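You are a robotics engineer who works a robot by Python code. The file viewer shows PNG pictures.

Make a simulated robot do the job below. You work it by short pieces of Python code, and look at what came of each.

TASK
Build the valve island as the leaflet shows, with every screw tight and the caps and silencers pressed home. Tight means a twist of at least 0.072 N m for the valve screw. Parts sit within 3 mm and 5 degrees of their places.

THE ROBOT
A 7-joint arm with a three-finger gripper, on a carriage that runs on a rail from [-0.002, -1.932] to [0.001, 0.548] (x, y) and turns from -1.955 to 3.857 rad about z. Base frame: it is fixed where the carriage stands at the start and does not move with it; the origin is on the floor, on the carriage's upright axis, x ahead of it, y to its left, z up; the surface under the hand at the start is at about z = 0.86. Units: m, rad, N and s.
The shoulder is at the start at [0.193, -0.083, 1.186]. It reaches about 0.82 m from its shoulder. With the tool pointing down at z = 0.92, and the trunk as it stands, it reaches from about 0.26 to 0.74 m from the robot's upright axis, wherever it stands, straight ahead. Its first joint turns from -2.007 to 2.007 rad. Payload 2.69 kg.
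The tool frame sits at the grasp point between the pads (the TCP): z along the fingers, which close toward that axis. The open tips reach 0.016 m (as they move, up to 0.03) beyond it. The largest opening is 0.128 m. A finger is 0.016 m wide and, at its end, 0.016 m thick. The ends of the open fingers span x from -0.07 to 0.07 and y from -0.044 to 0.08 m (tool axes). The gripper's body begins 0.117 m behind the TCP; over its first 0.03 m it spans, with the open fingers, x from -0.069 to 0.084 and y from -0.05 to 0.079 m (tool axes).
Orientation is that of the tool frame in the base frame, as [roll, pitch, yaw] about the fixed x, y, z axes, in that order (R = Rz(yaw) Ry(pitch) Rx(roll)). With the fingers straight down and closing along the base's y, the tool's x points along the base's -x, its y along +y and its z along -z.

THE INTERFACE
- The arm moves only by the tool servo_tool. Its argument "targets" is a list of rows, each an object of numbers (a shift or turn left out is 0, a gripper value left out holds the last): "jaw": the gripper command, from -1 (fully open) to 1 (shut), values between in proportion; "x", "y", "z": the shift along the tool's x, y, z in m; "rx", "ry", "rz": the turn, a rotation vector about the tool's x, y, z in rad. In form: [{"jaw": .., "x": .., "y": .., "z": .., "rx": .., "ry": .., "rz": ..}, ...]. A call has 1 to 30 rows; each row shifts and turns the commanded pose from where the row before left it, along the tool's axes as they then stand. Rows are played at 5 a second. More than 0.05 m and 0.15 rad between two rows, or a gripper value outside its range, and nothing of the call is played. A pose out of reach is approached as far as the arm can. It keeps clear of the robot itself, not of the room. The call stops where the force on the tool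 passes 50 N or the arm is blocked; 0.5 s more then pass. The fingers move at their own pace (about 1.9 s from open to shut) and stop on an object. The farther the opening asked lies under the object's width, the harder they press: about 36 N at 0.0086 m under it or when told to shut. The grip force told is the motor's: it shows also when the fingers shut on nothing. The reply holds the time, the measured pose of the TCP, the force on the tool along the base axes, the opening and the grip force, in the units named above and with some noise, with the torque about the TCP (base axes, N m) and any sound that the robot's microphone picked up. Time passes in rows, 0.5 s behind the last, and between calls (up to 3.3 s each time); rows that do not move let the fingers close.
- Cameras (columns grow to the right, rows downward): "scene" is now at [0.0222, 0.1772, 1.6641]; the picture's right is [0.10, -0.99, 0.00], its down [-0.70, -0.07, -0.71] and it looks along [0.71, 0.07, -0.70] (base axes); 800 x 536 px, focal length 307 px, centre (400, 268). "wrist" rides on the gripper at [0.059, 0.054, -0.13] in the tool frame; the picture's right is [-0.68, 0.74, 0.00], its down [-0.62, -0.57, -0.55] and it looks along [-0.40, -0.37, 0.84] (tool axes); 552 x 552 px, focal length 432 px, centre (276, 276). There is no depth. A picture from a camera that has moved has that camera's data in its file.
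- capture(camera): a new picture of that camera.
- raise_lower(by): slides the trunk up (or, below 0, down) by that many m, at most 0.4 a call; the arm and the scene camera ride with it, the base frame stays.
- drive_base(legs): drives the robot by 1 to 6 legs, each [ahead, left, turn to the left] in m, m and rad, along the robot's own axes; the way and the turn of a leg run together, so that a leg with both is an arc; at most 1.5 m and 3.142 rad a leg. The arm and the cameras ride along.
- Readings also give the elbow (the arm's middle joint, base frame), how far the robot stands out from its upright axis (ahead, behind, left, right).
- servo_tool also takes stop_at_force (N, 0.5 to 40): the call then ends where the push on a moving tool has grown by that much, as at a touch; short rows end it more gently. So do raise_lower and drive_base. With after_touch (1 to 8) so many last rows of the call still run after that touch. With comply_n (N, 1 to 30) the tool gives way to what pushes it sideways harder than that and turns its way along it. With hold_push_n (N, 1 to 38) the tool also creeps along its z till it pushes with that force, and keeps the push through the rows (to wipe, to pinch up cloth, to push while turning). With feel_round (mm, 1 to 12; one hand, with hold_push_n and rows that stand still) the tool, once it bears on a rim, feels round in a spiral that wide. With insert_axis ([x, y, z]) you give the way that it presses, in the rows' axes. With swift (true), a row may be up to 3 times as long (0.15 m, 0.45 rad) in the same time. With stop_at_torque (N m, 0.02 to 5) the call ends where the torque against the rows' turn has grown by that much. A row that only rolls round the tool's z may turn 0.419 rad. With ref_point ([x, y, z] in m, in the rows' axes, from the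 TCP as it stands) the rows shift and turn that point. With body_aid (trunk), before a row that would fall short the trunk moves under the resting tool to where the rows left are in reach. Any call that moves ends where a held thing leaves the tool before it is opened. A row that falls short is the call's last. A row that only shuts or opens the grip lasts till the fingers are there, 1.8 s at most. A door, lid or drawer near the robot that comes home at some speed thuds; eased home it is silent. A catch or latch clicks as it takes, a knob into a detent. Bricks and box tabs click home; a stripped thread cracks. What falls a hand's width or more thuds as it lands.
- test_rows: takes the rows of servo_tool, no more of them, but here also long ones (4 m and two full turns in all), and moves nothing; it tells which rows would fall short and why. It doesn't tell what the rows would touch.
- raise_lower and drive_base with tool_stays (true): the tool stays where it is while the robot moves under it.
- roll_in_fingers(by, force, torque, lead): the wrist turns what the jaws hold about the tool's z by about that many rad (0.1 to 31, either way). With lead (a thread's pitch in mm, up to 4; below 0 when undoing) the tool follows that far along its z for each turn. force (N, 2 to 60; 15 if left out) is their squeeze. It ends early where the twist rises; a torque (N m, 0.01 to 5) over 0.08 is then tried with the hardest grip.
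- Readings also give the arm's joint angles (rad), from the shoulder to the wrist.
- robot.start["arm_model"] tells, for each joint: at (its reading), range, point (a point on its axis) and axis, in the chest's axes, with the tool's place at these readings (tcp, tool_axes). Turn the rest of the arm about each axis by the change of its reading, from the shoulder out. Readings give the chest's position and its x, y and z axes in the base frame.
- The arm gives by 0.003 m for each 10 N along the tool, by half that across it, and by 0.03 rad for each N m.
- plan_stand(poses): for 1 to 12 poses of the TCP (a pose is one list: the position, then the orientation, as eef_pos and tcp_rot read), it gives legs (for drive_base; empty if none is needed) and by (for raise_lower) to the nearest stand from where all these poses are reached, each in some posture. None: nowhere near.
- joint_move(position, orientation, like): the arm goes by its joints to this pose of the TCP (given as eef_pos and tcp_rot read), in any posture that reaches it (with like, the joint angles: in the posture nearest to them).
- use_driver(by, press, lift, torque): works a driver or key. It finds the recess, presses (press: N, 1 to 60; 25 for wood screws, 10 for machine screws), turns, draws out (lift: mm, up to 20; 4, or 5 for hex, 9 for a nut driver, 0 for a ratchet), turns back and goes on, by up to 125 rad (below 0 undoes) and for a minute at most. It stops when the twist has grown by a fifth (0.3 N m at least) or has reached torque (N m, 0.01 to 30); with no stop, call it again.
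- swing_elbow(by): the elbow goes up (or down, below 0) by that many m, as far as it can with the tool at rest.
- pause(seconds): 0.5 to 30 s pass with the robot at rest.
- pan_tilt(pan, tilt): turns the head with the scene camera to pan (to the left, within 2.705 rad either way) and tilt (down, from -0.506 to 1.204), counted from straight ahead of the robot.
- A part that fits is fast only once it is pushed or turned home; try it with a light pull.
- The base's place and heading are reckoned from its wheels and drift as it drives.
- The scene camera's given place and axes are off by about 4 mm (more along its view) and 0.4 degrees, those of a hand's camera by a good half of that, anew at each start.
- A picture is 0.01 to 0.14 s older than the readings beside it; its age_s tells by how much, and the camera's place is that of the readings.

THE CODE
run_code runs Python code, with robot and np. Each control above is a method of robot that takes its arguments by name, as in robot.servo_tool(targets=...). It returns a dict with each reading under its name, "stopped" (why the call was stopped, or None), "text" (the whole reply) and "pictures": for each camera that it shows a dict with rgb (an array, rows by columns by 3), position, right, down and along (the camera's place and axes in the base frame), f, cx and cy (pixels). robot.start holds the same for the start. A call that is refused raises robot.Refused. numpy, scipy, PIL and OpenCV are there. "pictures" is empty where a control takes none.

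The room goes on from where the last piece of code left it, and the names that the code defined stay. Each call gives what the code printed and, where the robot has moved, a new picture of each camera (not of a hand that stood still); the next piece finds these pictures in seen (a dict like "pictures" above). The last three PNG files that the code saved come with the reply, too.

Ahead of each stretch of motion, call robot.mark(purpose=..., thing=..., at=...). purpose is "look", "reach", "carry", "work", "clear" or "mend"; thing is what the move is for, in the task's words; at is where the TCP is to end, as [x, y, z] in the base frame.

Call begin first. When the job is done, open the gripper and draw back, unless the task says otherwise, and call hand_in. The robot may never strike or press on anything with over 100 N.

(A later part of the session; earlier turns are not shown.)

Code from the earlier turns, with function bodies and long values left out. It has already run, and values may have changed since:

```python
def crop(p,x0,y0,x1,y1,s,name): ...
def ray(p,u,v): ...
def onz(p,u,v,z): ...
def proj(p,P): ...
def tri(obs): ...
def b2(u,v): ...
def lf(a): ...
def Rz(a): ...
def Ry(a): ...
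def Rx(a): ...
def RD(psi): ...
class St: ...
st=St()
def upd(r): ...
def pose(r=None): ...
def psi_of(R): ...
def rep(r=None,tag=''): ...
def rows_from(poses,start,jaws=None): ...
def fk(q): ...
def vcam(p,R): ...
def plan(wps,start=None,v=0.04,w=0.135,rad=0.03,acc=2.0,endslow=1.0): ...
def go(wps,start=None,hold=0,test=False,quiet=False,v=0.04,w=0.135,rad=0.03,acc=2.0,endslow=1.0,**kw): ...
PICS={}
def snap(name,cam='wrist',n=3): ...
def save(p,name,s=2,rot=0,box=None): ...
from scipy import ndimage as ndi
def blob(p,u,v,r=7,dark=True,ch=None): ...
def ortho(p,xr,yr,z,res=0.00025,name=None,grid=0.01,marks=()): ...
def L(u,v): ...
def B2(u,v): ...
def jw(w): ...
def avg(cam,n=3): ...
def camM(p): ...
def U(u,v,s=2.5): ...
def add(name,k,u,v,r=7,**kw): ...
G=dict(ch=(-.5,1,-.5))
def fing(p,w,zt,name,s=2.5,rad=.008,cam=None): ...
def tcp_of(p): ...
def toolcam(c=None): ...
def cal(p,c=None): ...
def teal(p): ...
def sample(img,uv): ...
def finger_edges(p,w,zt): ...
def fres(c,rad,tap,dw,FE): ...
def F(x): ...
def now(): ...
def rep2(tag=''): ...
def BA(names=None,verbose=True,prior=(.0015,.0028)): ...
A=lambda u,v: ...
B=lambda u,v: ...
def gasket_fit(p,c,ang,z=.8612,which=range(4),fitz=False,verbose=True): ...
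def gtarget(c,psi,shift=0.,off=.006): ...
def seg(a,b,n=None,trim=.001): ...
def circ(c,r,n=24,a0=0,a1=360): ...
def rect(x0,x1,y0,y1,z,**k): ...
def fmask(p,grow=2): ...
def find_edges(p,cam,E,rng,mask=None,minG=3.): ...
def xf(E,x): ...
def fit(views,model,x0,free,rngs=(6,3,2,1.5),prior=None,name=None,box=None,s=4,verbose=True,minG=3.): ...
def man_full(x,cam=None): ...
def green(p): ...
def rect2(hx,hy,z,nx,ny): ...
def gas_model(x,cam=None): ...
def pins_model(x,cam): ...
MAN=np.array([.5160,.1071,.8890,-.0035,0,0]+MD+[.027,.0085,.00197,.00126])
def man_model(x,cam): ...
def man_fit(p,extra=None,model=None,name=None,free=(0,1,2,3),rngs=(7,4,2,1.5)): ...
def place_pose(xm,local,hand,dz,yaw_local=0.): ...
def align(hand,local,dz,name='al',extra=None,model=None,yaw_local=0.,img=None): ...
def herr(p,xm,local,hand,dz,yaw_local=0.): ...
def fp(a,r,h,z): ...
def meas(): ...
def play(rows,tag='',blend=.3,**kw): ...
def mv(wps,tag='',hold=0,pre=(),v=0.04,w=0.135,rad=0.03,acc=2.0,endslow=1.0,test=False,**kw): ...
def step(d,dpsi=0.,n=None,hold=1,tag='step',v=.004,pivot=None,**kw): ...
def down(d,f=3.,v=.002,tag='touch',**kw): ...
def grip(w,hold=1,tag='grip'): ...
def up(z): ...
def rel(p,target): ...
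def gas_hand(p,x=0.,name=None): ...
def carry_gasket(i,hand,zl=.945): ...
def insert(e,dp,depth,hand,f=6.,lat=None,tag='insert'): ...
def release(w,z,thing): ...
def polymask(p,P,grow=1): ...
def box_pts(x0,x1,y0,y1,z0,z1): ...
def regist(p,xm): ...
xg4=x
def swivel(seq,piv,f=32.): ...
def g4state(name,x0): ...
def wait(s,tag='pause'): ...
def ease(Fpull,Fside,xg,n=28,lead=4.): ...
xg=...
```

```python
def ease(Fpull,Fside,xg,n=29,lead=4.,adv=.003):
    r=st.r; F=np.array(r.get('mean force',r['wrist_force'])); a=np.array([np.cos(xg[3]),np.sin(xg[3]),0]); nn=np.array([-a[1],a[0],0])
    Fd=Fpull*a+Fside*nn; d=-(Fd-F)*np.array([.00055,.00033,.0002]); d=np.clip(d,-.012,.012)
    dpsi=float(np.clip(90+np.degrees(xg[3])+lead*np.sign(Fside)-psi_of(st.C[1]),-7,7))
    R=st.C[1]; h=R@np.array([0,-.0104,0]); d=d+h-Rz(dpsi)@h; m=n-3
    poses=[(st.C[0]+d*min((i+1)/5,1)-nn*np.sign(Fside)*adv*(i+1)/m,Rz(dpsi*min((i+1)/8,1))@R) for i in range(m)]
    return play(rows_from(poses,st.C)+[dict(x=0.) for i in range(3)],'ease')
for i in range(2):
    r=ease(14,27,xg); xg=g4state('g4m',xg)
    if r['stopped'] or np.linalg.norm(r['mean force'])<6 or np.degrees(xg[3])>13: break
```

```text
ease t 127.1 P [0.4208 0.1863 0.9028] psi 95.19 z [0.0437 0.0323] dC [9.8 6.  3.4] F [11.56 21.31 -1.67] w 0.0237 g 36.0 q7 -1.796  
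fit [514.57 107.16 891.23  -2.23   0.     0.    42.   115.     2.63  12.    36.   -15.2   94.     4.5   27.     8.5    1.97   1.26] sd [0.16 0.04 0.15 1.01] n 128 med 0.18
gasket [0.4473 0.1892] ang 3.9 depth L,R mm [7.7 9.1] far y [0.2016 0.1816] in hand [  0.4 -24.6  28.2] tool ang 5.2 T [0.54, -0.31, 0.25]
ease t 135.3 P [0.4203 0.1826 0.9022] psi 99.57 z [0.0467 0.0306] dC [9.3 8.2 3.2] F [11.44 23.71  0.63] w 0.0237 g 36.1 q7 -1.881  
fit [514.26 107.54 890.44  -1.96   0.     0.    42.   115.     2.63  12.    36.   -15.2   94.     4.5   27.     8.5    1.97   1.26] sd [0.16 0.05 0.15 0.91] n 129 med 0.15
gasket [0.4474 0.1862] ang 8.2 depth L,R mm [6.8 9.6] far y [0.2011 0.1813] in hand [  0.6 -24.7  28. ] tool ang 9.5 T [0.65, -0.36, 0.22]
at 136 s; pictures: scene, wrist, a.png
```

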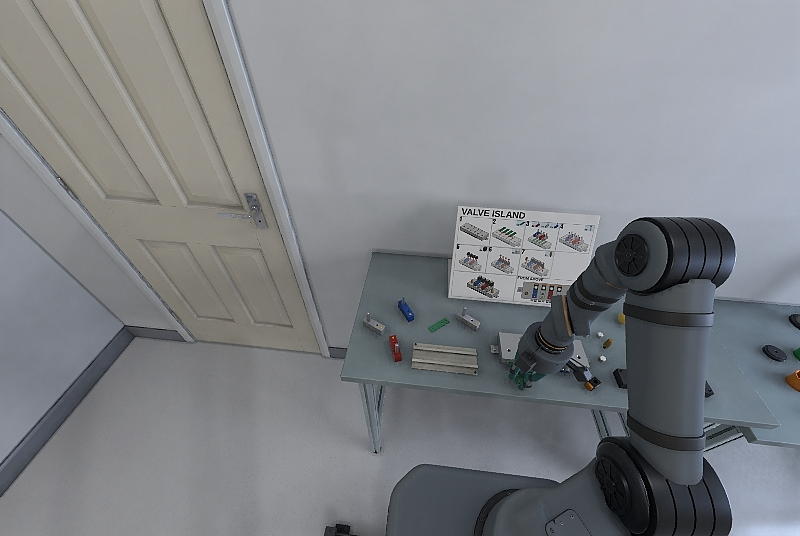

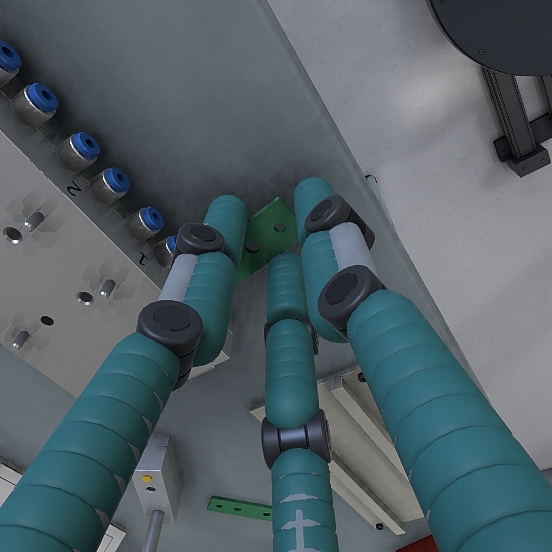

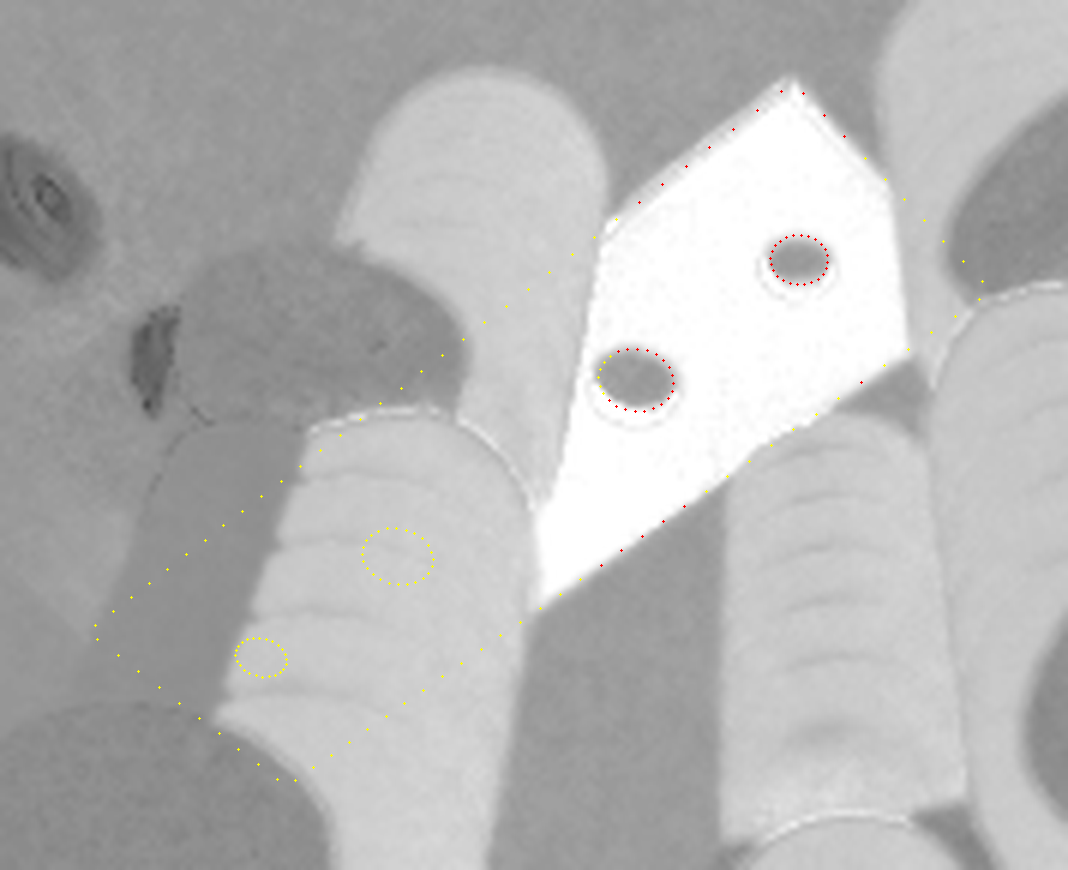

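```python
st.r['mean force']=[11.44,23.71,.63]
r=step([-.001,.017,0],-6,n=8,hold=3,pivot=[0,-.0104,0])
for i in range(4):
    r=ease(18,-24,xg); xg=g4state('g4m',xg)
    if r['stopped'] or np.linalg.norm(r['mean force'])<6 or np.degrees(xg[3])<-15: break
print(st.r['joint angles'],st.r['chest position'])
```

```text
step t 140.7 P [0.4198 0.1827 0.9011] psi 92.21 z [0.0575 0.0112] dC [ 9.8 -9.8  2. ] F [ 16.64 -20.64   5.83] w 0.0239 g 36.0 q7 -1.555  
ease t 147.3 P [0.4183 0.1861 0.9017] psi 93.68 z [0.0563 0.008 ] dC [11.3 -9.1  1.5] F [ 16.66 -17.98   4.67] w 0.0239 g 35.9 q7 -1.492  
fit [515.74 107.13 889.45  -1.68   0.     0.    42.   115.     2.63  12.    36.   -15.2   94.     4.5   27.     8.5    1.97   1.26] sd [0.18 0.04 0.16 0.98] n 130 med 0.14
gasket [0.4468 0.1881] ang 5.8 depth L,R mm [6.8 8.8] far y [0.2015 0.1816] in hand [ -0.3 -26.8  28.2] tool ang 3.6 T [-0.53, -0.47, -0.47]
ease t 155.7 P [0.4162 0.1894 0.9024] psi 91.39 z [0.0557 0.0098] dC [ 11.6 -10.6   1.2] F [ 20.44 -22.09   1.28] w 0.0239 g 36.1 q7 -1.421  
fit [514.19 105.25 889.98  -2.54   0.     0.    42.   115.     2.63  12.    36.   -15.2   94.     4.5   27.     8.5    1.97   1.26] sd [0.19 0.04 0.17 1.04] n 130 med 0.17
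gasket [0.4465 0.1907] ang 1.5 depth L,R mm [7.4 8. ] far y [0.2016 0.1816] in hand [  0.1 -27.3  28.5] tool ang 1.2 T [-0.57, -0.54, -0.48]
ease t 164.2 P [0.4157 0.194  0.9023] psi 87.35 z [0.0555 0.0086] dC [ 10.1 -10.3   0.9] F [ 16.32 -19.18   1.76] w 0.0239 g 35.7 q7 -1.346  
fit [515.79 106.87 891.61  -3.26   0.     0.    42.   115.     2.63  12.    36.   -15.2   94.     4.5   27.     8.5    1.97   1.26] sd [0.2  0.03 0.16 1.06] n 131 med 0.16
gasket [0.4461 0.193 ] ang -2.3 depth L,R mm [7.7 6.8] far y [0.2015 0.1816] in hand [  0.3 -28.3  28.1] tool ang -2.6 T [-0.51, -0.51, -0.3]
ease t 172.3 P [0.4156 0.1988 0.9028] psi 83.48 z [0.0475 0.0082] dC [ 10.2 -11.    1. ] F [ 16.03 -21.69  -3.03] w 0.0239 g 36.2 q7 -1.257  
fit [514.75 106.69 889.8   -3.48   0.     0.    42.   115.     2.63  12.    36.   -15.2   94.     4.5   27.     8.5    1.97   1.26] sd [0.18 0.03 0.14 1.09] n 127 med 0.17
gasket [0.4465 0.1955] ang -6.4 depth L,R mm [8.6 6.3] far y [0.2015 0.1816] in hand [  0.2 -29.4  28.6] tool ang -6.5 T [-0.52, -0.36, -0.27]
[1.018, -1.222, 0.559, 2.388, -0.077, 0.169, -1.257] [0.003, 0.2751, 1.1805]
at 174 s; pictures: scene, wrist, a.png
```

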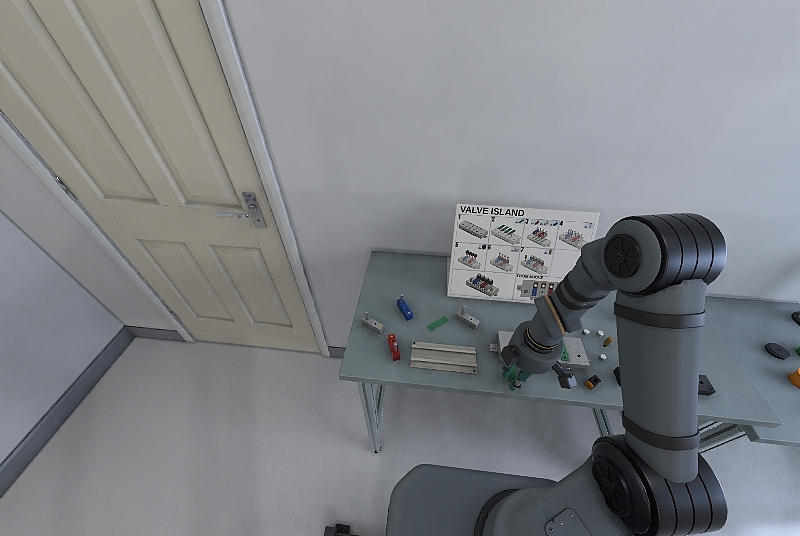

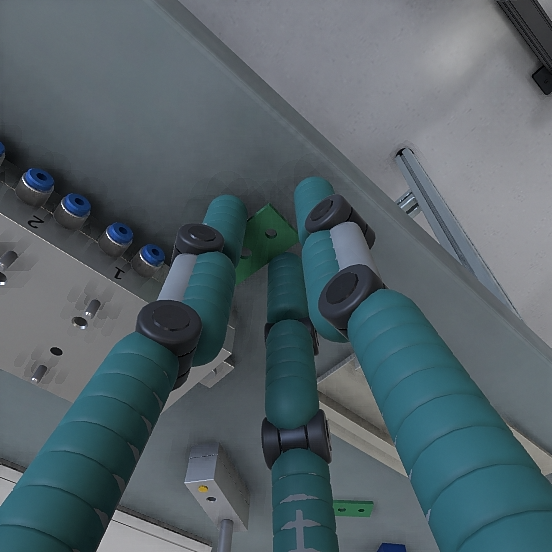

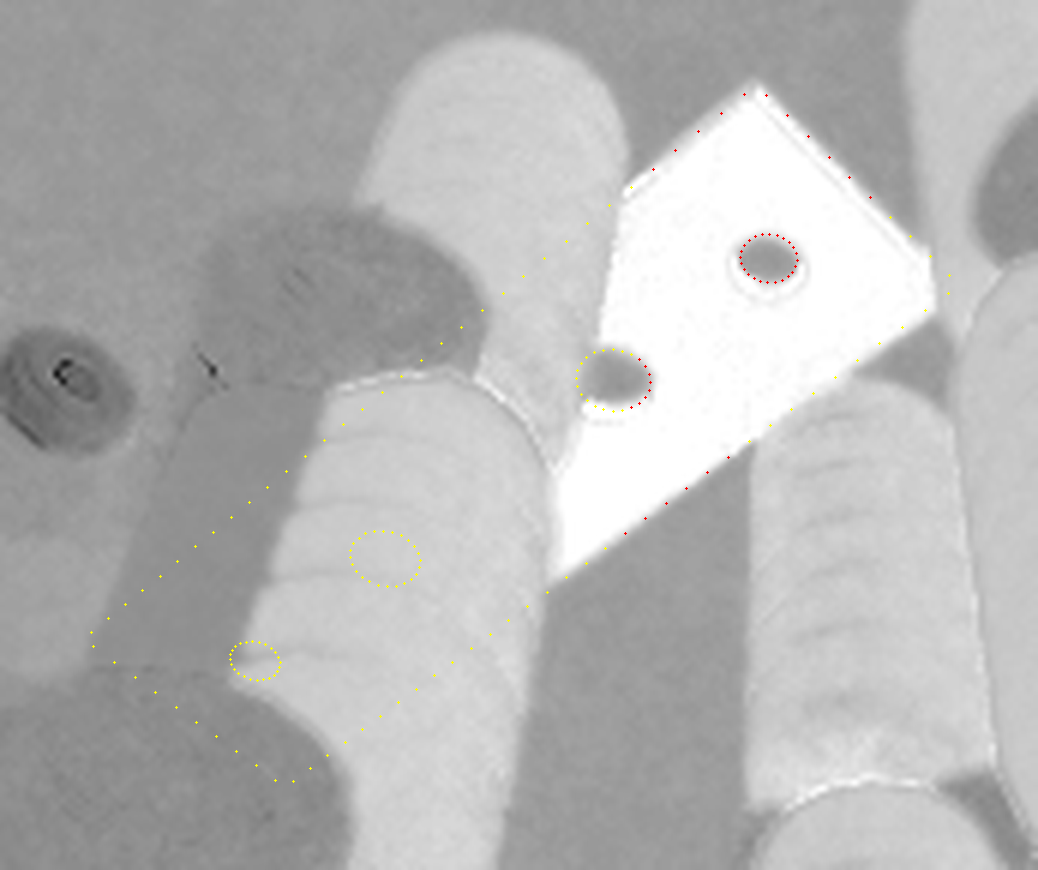

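```python
for i in range(5):
    r=ease(12,-33,xg,adv=.0045); xg=g4state('g4m',xg)
    if r['stopped'] or np.linalg.norm(r['mean force'])<6 or np.degrees(xg[3])<-33: break
print(st.r['joint angles'],st.r['chest position'])
```

```text
ease t 181.4 P [0.4155 0.205  0.9025] psi 78.89 z [0.0384 0.0053] dC [  5.2 -14.1   1.3] F [  9.64 -28.08   0.89] w 0.0239 g 36.0 q7 -1.148  
fit [515.14 106.58 889.44  -4.06   0.     0.    42.   115.     2.63  12.    36.   -15.2   94.     4.5   27.     8.5    1.97   1.26] sd [0.17 0.03 0.12 1.1 ] n 128 med 0.14
gasket [0.4468 0.1986] ang -11.5 depth L,R mm [9.3 5.3] far y [0.2014 0.1818] in hand [  0.4 -30.5  28.3] tool ang -11.2 T [-0.79, -0.29, -0.39]
ease t 189.5 P [0.4163 0.2105 0.9024] psi 73.78 z [ 0.029  -0.0031] dC [  2.5 -16.1   1.1] F [  4.7  -28.42   0.81] w 0.0239 g 35.8 q7 -1.011  
fit [516.07 106.72 889.85  -1.9    0.     0.    42.   115.     2.63  12.    36.   -15.2   94.     4.5   27.     8.5    1.97   1.26] sd [0.19 0.03 0.13 1.21] n 123 med 0.13
gasket [0.4477 0.2014] ang -16.9 depth L,R mm [10.3  4.5] far y [0.2008 0.1817] in hand [  0.7 -31.7  27.9] tool ang -16.2 T [-0.77, -0.14, -0.42]
ease t 197.8 P [0.4176 0.2197 0.9018] psi 68.22 z [ 0.0234 -0.0049] dC [  0.6 -14.3   0.2] F [  1.88 -26.33   0.48] w 0.0239 g 35.9 q7 -0.897  
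fit [514.46 107.15 889.23  -3.28   0.     0.    42.   115.     2.63  12.    36.   -15.2   94.     4.5   27.     8.5    1.97   1.26] sd [0.25 0.03 0.15 1.37] n 119 med 0.15
gasket [0.4487 0.2052] ang -25.8 depth L,R mm [10.8  2.1] far y [0.199 0.181] in hand [  2.3 -33.3  27.4] tool ang -21.8 T [-0.74, -0.05, -0.48]
ease t 206.1 P [0.4205 0.2261 0.902 ] psi 60.90 z [ 0.0095 -0.0073] dC [ -1.9 -15.9   0.4] F [ -3.33 -29.69   2.21] w 0.0235 g 36.4 q7 -0.771  
fit [515.16 106.43 888.94  -3.28   0.     0.    42.   115.     2.63  12.    36.   -15.2   94.     4.5   27.     8.5    1.97   1.26] sd [0.19 0.04 0.13 1.37] n 96 med 0.14
gasket [0.4507 0.2082] ang -31.8 depth L,R mm [11.9  1.4] far y [0.1983 0.1813] in hand [  1.7 -34.7  27.5] tool ang -29.1 T [-0.81, 0.07, -0.45]
ease t 214.5 P [0.4225 0.2299 0.9026] psi 54.22 z [ 0.002  -0.0129] dC [ -5.1 -18.6   0.5] F [ -9.2  -31.27   0.23] w 0.0235 g 36.2 q7 -0.637  
fit [515.7  106.22 890.64  -3.21   0.     0.    42.   115.     2.63  12.    36.   -15.2   94.     4.5   27.     8.5    1.97   1.26] sd [0.12 0.04 0.09 0.94] n 144 med 0.14
gasket [0.451  0.2092] ang -36.0 depth L,R mm [11.4 -0.3] far y [0.1967 0.1805] in hand [  0.8 -35.3  27.2] tool ang -35.8 T [-0.87, 0.23, -0.38]
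[0.958, -1.269, 0.627, 2.279, -0.138, 0.278, -0.637] [-0.001, 0.2736, 1.1875]
at 216 s; pictures: scene, wrist, a.png
```

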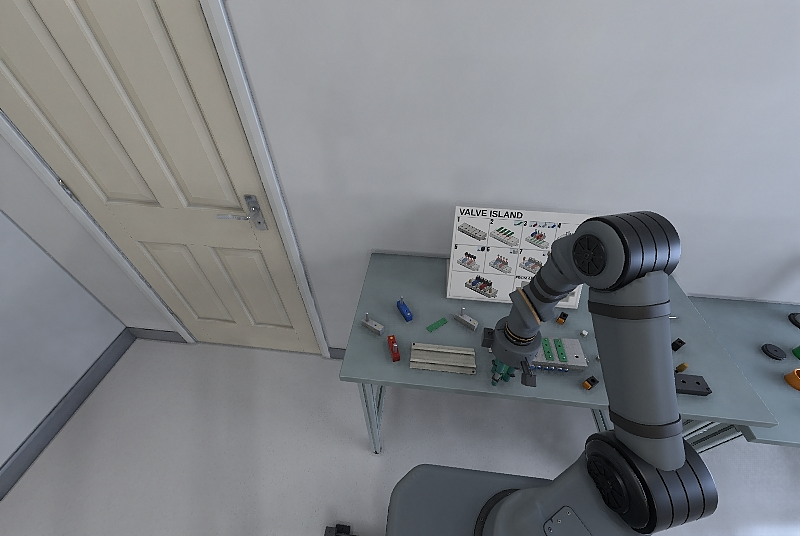

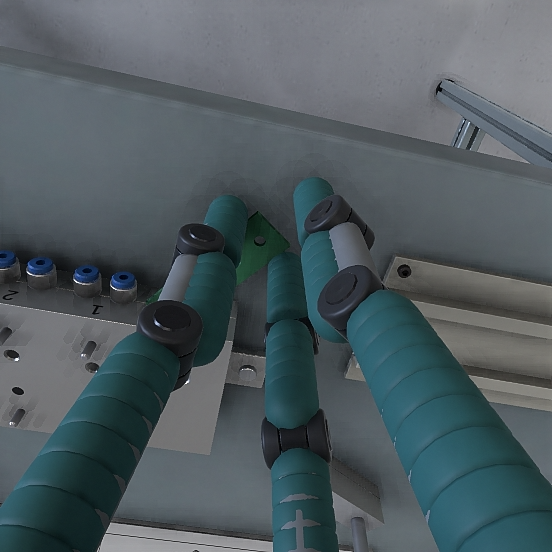

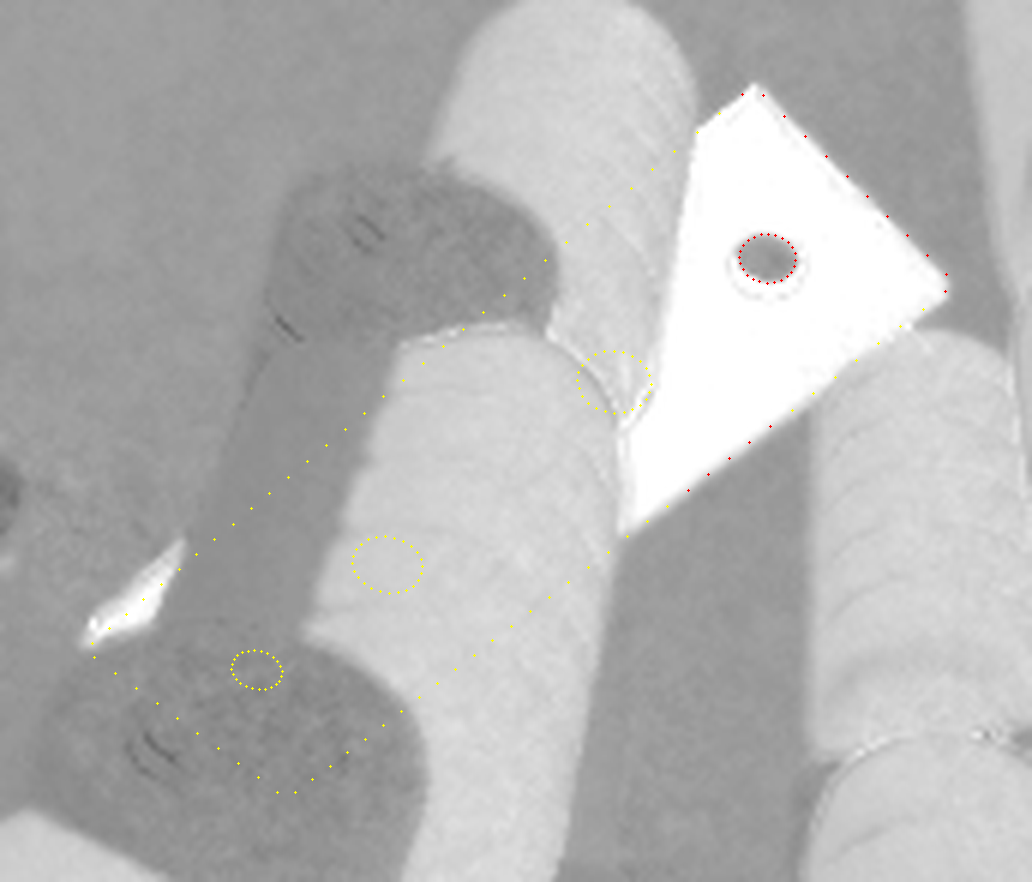

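```python
r=ease(6,-32,xg,adv=.003,n=24); xg=g4state('g4m',xg)
# unload
pm,Rm=meas(); pin=pm+Rm@[0,-.0104,.027]; Rn=RD(90+np.degrees(xg[3])); T=pin-Rn@[0,-.0104,.027]
mv([(T,Rn)],v=.005,hold=2,tag='unload')
p=snap('g4n'); xg=g4state('g4n',xg); save(p,'b.png',6,0,(120,170,330,350))
```

```text
ease t 222.7 P [0.4247 0.2331 0.9023] psi 48.81 z [-0.0073 -0.0096] dC [ -7.8 -18.    0.1] F [-12.77 -28.6   -0.21] w 0.0235 g 35.4 q7 -0.579  
fit [515.41 105.91 890.18  -3.88   0.     0.    42.   115.     2.63  12.    36.   -15.2   94.     4.5   27.     8.5    1.97   1.26] sd [0.11 0.05 0.09 0.95] n 164 med 0.16
gasket [0.4515 0.2103] ang -40.0 depth L,R mm [10.9 -1.9] far y [0.1954 0.1801] in hand [  0.1 -35.3  26.9] tool ang -41.2 T [-0.81, 0.37, -0.38]
unload t 227.2 P [0.4233 0.2327 0.9022] psi 50.47 z [0.0079 0.0147] dC [-0.7 -0.6  0.1] F [-4.71  5.97 -3.5 ] w 0.0235 g 35.9 q7 -0.712  
fit [515.38 106.27 888.88  -2.78   0.     0.    42.   115.     2.63  12.    36.   -15.2   94.     4.5   27.     8.5    1.97   1.26] sd [0.12 0.05 0.09 1.02] n 148 med 0.18
gasket [0.451  0.2101] ang -39.7 depth L,R mm [10.5 -2.3] far y [0.1954 0.18  ] in hand [  0.8 -35.4  26.7] tool ang -39.3 T [-0.03, 0.33, -0.05]
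at 230 s; pictures: scene, wrist, a.png, b.png
```

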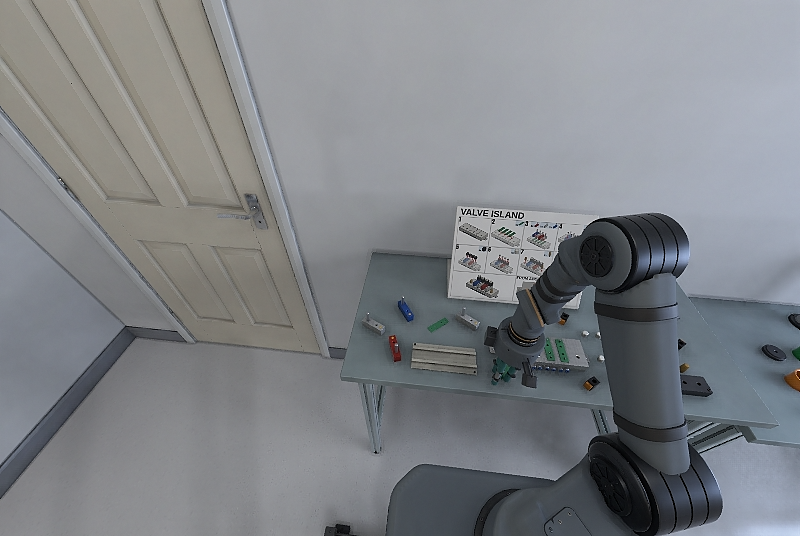

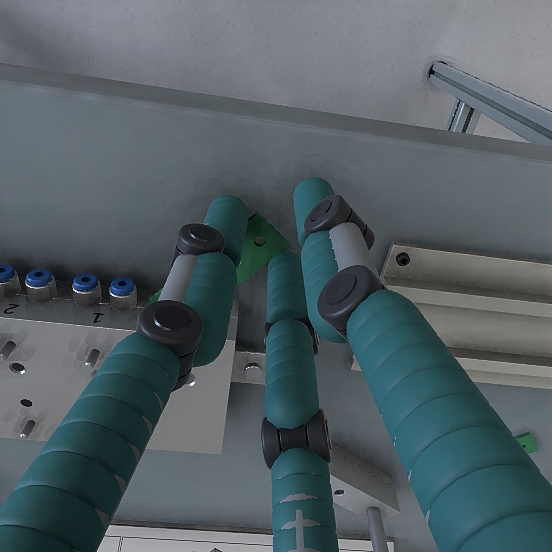

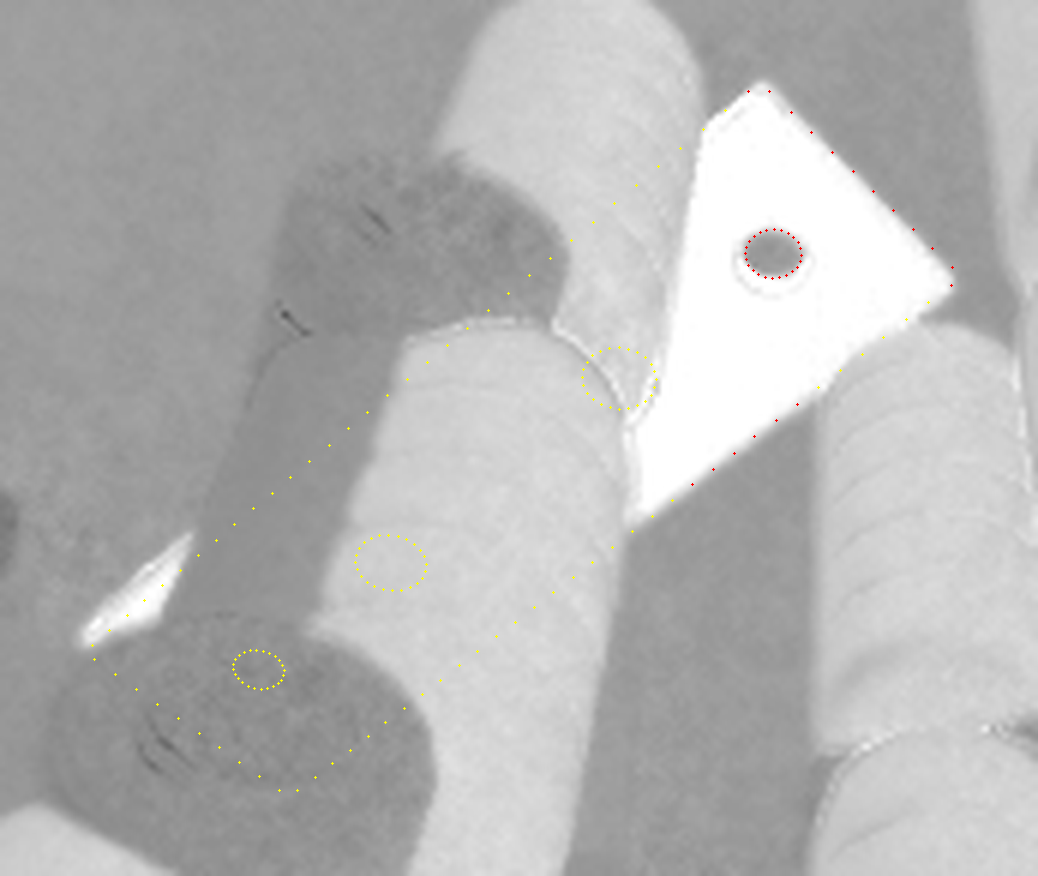

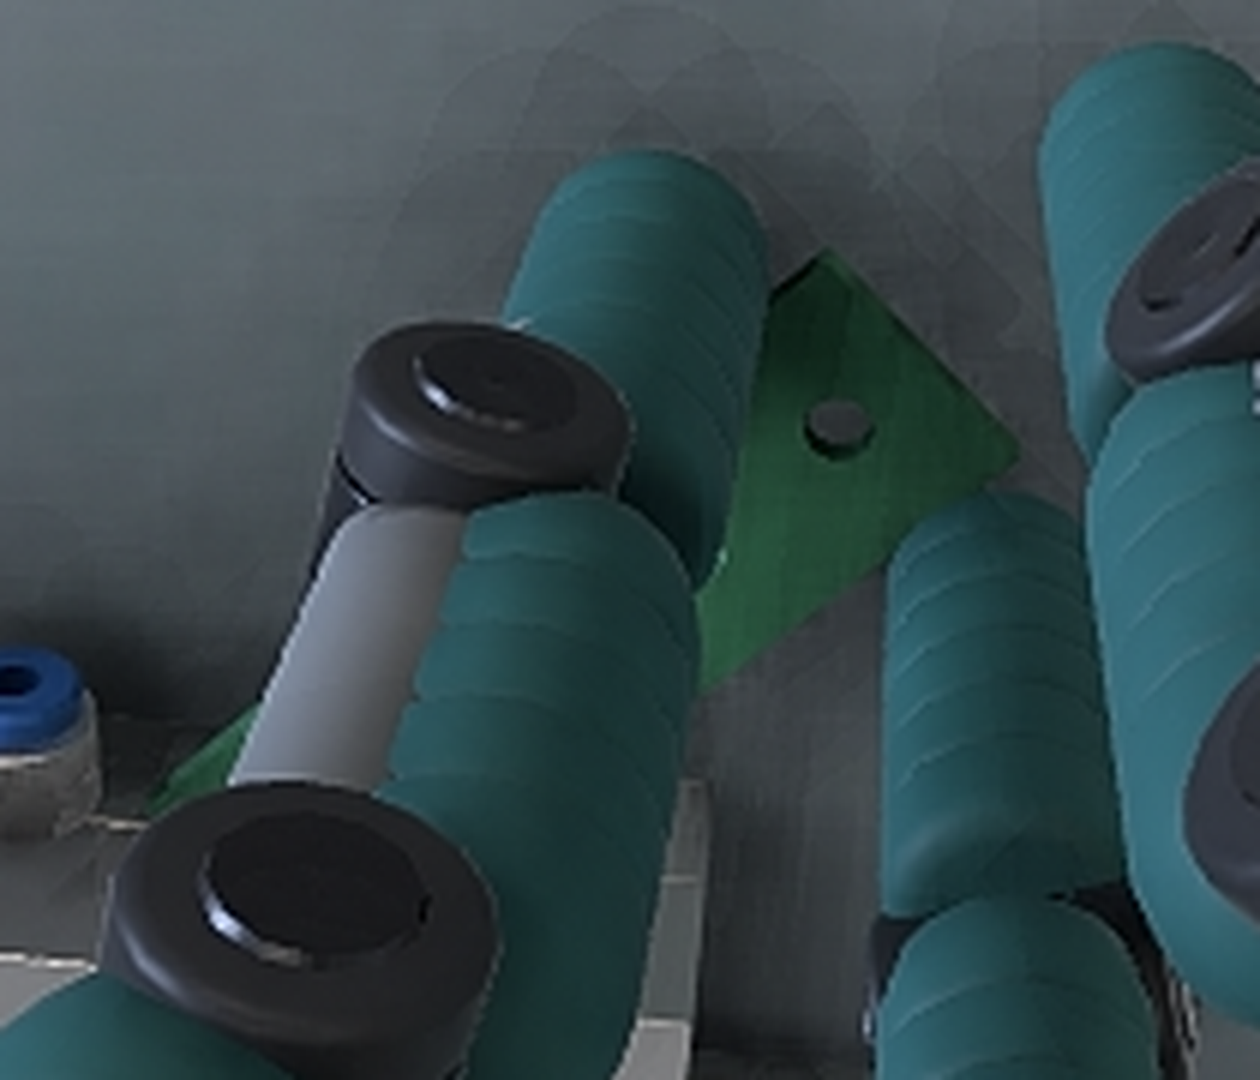

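```python
grip(.032,hold=0)
p=snap('g4h'); xm=man_fit(p); q=regist(p,xm); m3=polymask(q,box_pts(.472,.557,-.008,.222,.872,.89),2)
x=fit([(green(p),q,fmask(p)|m3)],gas_model,xg,[0,1,3],rngs=(6,3,1.5))
st.C=(meas()[0],st.C[1])
a_=np.array([np.cos(x[3]),np.sin(x[3]),0]); T=x[:3]-.0262*a_; T[2]=.9015
mv([(rel(q,T),RD(90+np.degrees(x[3])))],v=.01)
grip(0,hold=2); xg=g4state('g4m',x)
for i in range(3):
    r=ease(8,30,xg,adv=.004); xg=g4state('g4m',xg)
    if r['stopped'] or np.linalg.norm(r['mean force'])<6: break
```

```text
grip t 232.8 P [0.4228 0.2326 0.9023] psi 50.73 z [0.0087 0.0142] dC [-0.9 -0.5  0.1] F [ 0.28  0.06 -0.21] w 0.0316 g 0.0 q7 -0.714  
fit [514.35 105.85 889.85  -3.29   0.     0.    42.   115.     2.63  12.    36.   -15.2   94.     4.5   27.     8.5    1.97   1.26] sd [0.11 0.04 0.09 1.02] n 136 med 0.14
fit [ 450.97  209.94  875.38 -686.46   -8.69   21.33   35.31   10.13    1.92    2.6    12.02] sd [0.1  0.12 5.69] n 66 med 0.34
 t 233.7 P [0.4341 0.2259 0.9039] psi 50.79 z [0.0246 0.0162] dC [ 2.9 -0.8  1.5] F [-1.1 -0.8 -0.7] w 0.0316 g 0.5 q7 -0.738  
grip t 234.8 P [0.4333 0.2234 0.9033] psi 50.74 z [0.0211 0.0112] dC [ 2.2 -3.2  0.9] F [-2.61 -3.81 -0.05] w 0.024 g 36.4 q7 -0.717  
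fit [515.16 106.63 890.08  -0.81   0.     0.    42.   115.     2.63  12.    36.   -15.2   94.     4.5   27.     8.5    1.97   1.26] sd [0.12 0.05 0.09 1.07] n 144 med 0.19
gasket [0.4505 0.2097] ang -39.5 depth L,R mm [10.1 -2.7] far y [0.1951 0.1797] in hand [  0.8 -21.6  27.8] tool ang -39.3 T [-0.08, 0.12, -0.12]
ease t 237.3 P [0.4219 0.2155 0.9036] psi 54.80 z [0.0281 0.0153] dC [ 2.1 -2.9  1.2] F [-0.1 -0.1  0.1] w 0.0024 g 36.3 q7 -0.808 STOP: stopped in row 11: the held thing left the tool; the commanded pose is now the measured one 
fit [515.65 106.46 889.41  -0.98   0.     0.    42.   115.     2.63  12.    36.   -15.2   94.     4.5   27.     8.5    1.97   1.26] sd [0.18 0.06 0.13 1.06] n 148 med 0.16
gasket [0.0545 0.4246] ang -29.2 depth L,R mm [-383.9 -393.6] far y [0.4162 0.3987] in hand [ 43.3 421.   21.7] tool ang -35.4 T [-0.01, 0.03, 0.01]
at 237 s; pictures: scene, wrist, a.png
```

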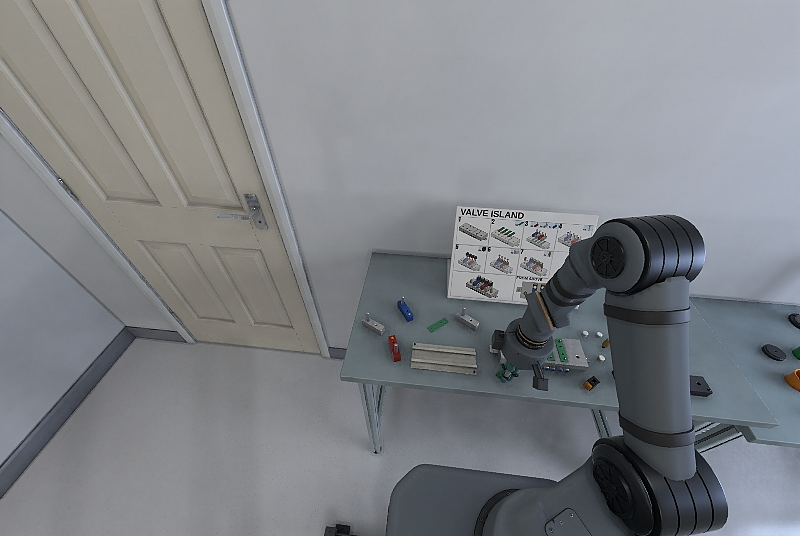

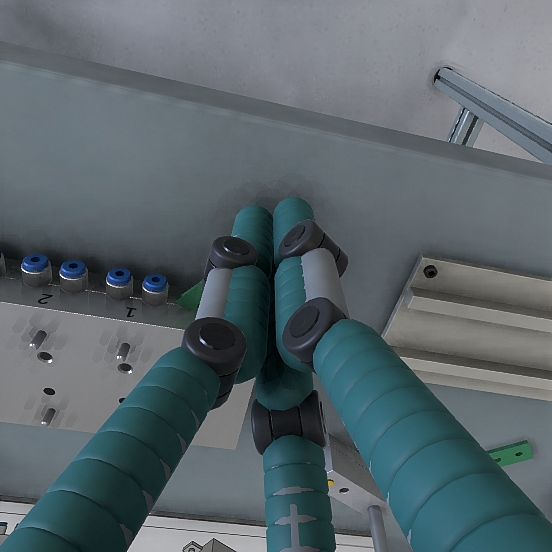

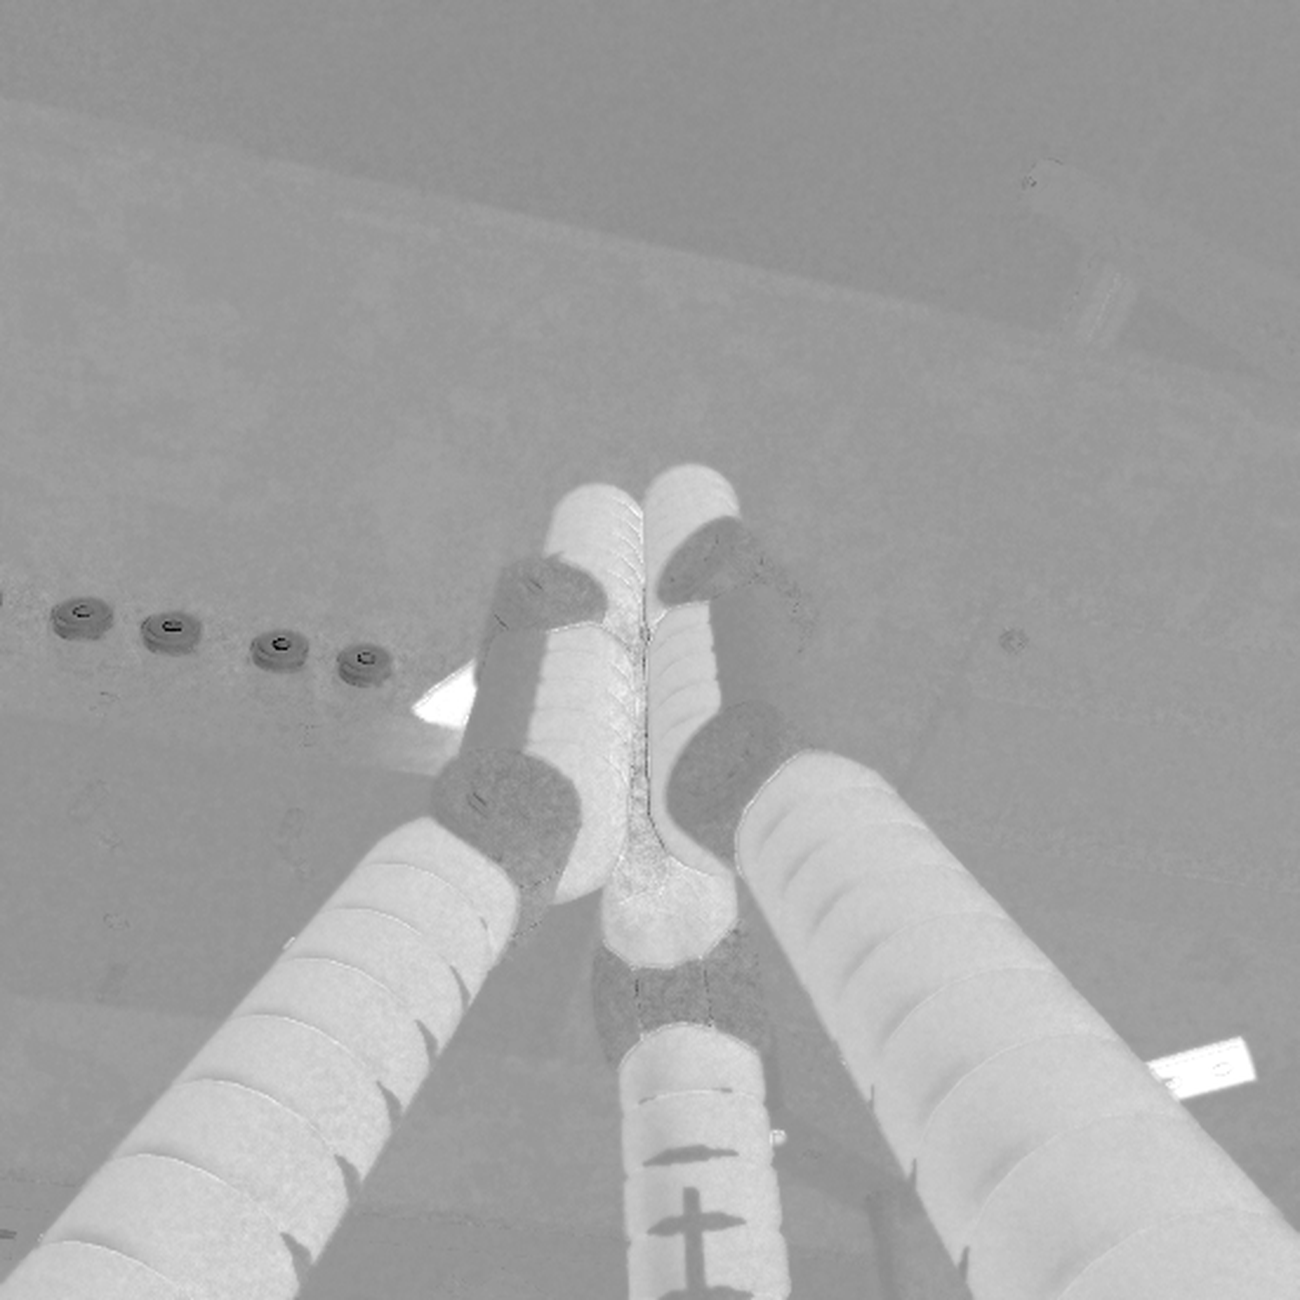

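```python
robot.mark(purpose='mend',thing='gasket',at=[.431,.226,.899])
st.C=meas()
mv([(up(.912),st.C[1],jw(.002)),([.4305,.2255,.912],RD(52),jw(.036))],v=.01,hold=3,rad=.004)
p=snap('g4h'); xm=man_fit(p); q=regist(p,xm); m3=polymask(q,box_pts(.472,.557,-.008,.222,.872,.89),2)
x=fit([(green(p),q,fmask(p)|m3)],gas_model,x,[0,1,3],rngs=(10,6,3,1.5),name='a.png'); print(tcp_of(q)[0],np.degrees(x[3]))
save(p,'b.png',6,0,(120,150,350,350))
```

```text
t 239.0 P [0.4304 0.2268 0.9133] psi 51.82 z [-0.0023 -0.0008] dC [-0.   0.9  0.9] F [-0.02 -0.19  0.01] w 0.0356 g 0.2 q7 -0.726  
fit [515.3  106.8  889.67  -3.8    0.     0.    42.   115.     2.63  12.    36.   -15.2   94.     4.5   27.     8.5    1.97   1.26] sd [0.1  0.04 0.09 0.97] n 148 med 0.17
fit [ 450.25  209.31  875.38 -678.66   -8.69   21.33   35.31   10.13    1.92    2.6    12.02] sd [0.09 0.11 5.53] n 91 med 0.30
[0.4314 0.2267 0.9136] -38.8842427106311
at 239 s; pictures: scene, wrist, a.png, b.png
```

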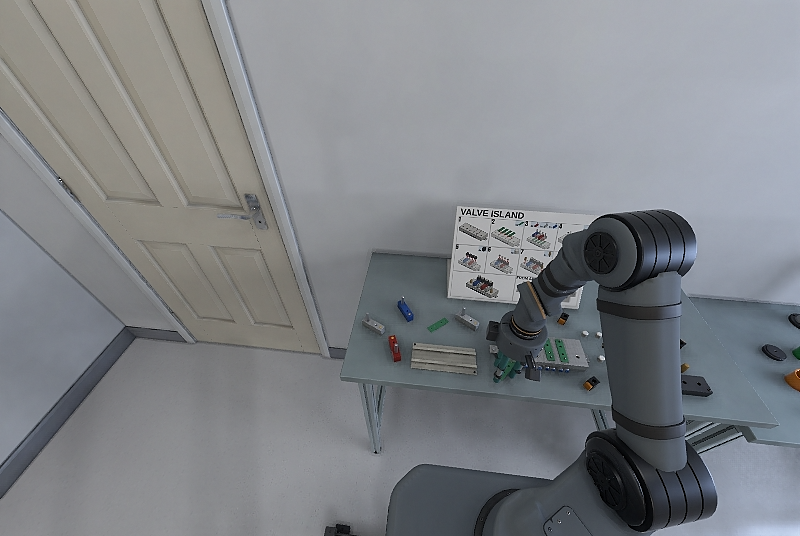

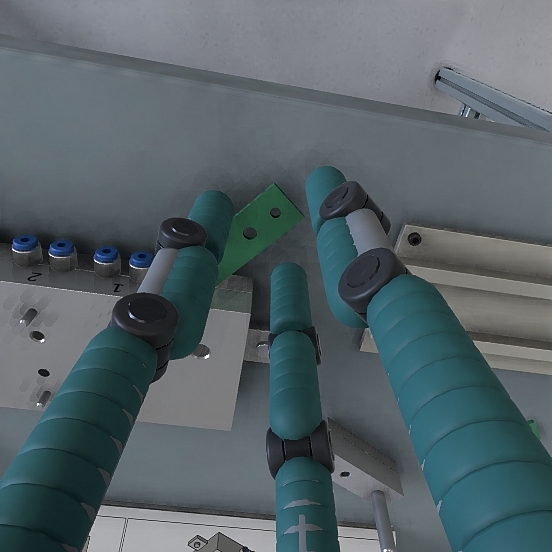

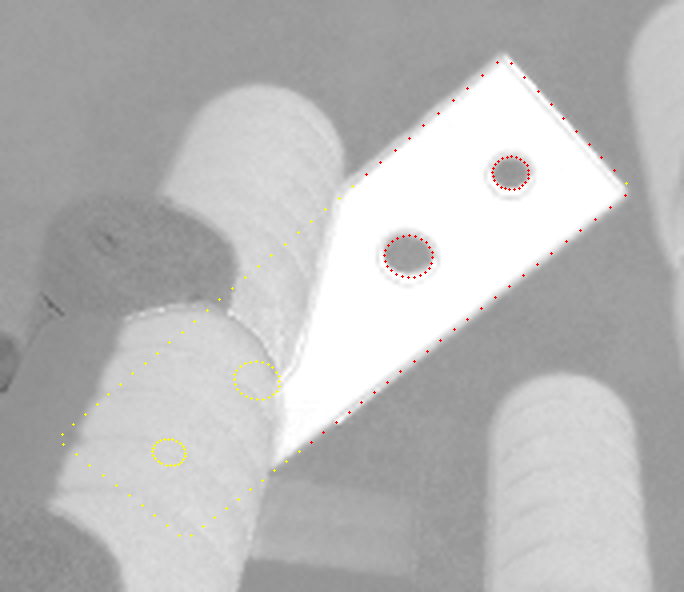

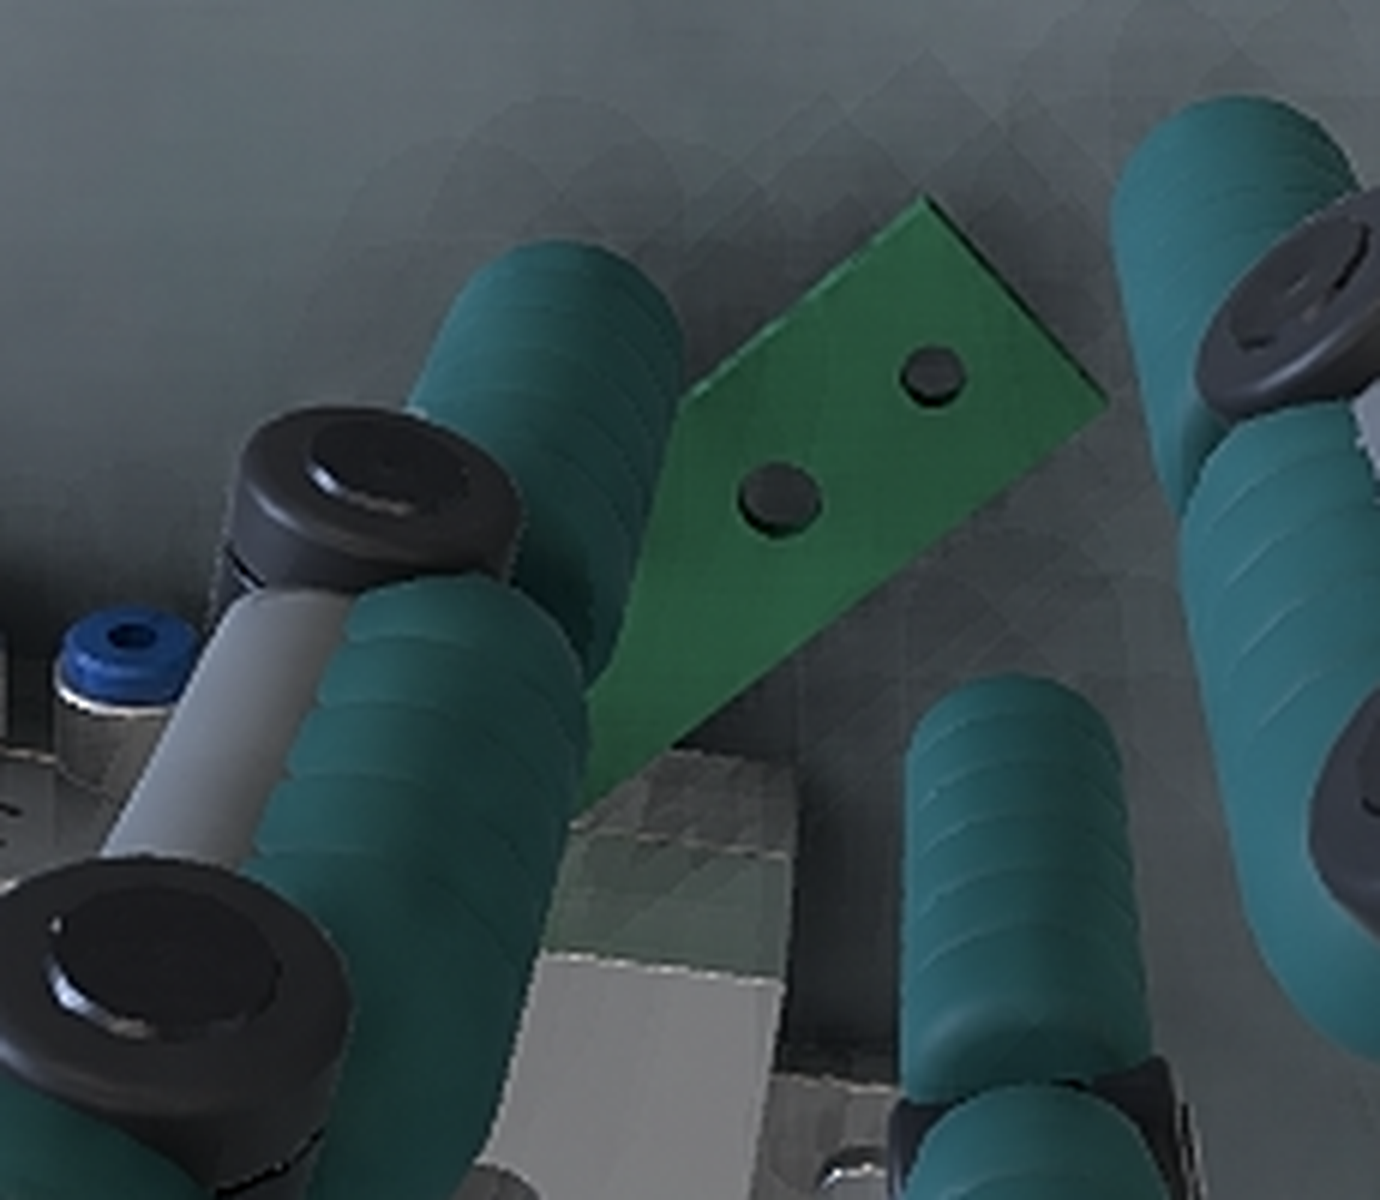

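```python
a_=np.array([np.cos(x[3]),np.sin(x[3]),0]); T=x[:3]-.0262*a_; T[2]=.8985
mv([(rel(q,T),RD(90+np.degrees(x[3])))],v=.01)
grip(0,hold=2); xg=g4state('g4m',x)
robot.mark(purpose='work',thing='gasket',at=[.415,.2,.899])
for i in range(3):
    r=ease(8,27,xg,adv=.003); xg=g4state('g4m',xg)
    if r['stopped'] or np.linalg.norm(r['mean force'])<6: break
```

```text
t 240.1 P [0.4277 0.2255 0.8964] psi 51.36 z [-0.0048 -0.0009] dC [-0.9  0.4 -0.7] F [ 0.6 -0.1  0.6] w 0.0356 g 0.1 q7 -0.702  
grip t 245.7 P [0.4297 0.2248 0.8963] psi 50.76 z [0.0001 0.0025] dC [ 1.1 -0.3 -0.7] F [ 2.56 -0.85 -0.14] w 0.0236 g 36.2 q7 -0.695  
fit [513.96 106.04 888.4   -2.38   0.     0.    42.   115.     2.63  12.    36.   -15.2   94.     4.5   27.     8.5    1.97   1.26] sd [0.09 0.03 0.08 0.89] n 160 med 0.16
gasket [0.4498 0.2093] ang -38.0 depth L,R mm [ 9.8 -2.5] far y [0.1956 0.1799] in hand [  0.5 -25.2  21.9] tool ang -39.2 T [0.2, -0.19, -0.08]
ease t 252.8 P [0.4276 0.2221 0.8981] psi 56.73 z [0.0269 0.0076] dC [12.6  5.8  1.1] F [17.45  7.08 -2.13] w 0.0236 g 35.5 q7 -0.784  
fit [515.83 106.81 890.08  -2.95   0.     0.    42.   115.     2.63  12.    36.   -15.2   94.     4.5   27.     8.5    1.97   1.26] sd [0.09 0.03 0.07 0.82] n 169 med 0.15
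gasket [0.4486 0.2075] ang -34.0 depth L,R mm [ 9.4 -1.8] far y [0.1962 0.1796] in hand [  1.  -24.8  22.3] tool ang -33.3 T [0.21, -0.41, 0.24]
ease t 261.2 P [0.4242 0.2164 0.898 ] psi 60.80 z [0.032  0.0075] dC [13.7  6.7  1.4] F [19.02 10.06  3.18] w 0.0236 g 35.4 q7 -0.857  
fit [515.36 106.57 889.63  -2.18   0.     0.    42.   115.     2.63  12.    36.   -15.2   94.     4.5   27.     8.5    1.97   1.26] sd [0.09 0.03 0.07 0.85] n 172 med 0.15
gasket [0.4472 0.2043] ang -28.6 depth L,R mm [ 8.9 -0.7] far y [0.1964 0.1788] in hand [  0.2 -25.4  23.2] tool ang -29.2 T [0.24, -0.49, 0.31]
ease t 269.5 P [0.4214 0.2116 0.8979] psi 66.36 z [0.0287 0.0108] dC [13.2  8.7  0.7] F [16.77 13.51  0.42] w 0.0236 g 36.1 q7 -1.009  
fit [514.7  106.09 888.72  -3.52   0.     0.    42.   115.     2.63  12.    36.   -15.2   94.     4.5   27.     8.5    1.97   1.26] sd [0.11 0.03 0.08 0.93] n 147 med 0.13
gasket [0.4456 0.2012] ang -23.7 depth L,R mm [ 7.9 -0.1] far y [0.1963 0.178 ] in hand [  0.3 -25.6  23.7] tool ang -23.7 T [0.32, -0.41, 0.34]
at 271 s; pictures: scene, wrist, a.png
```

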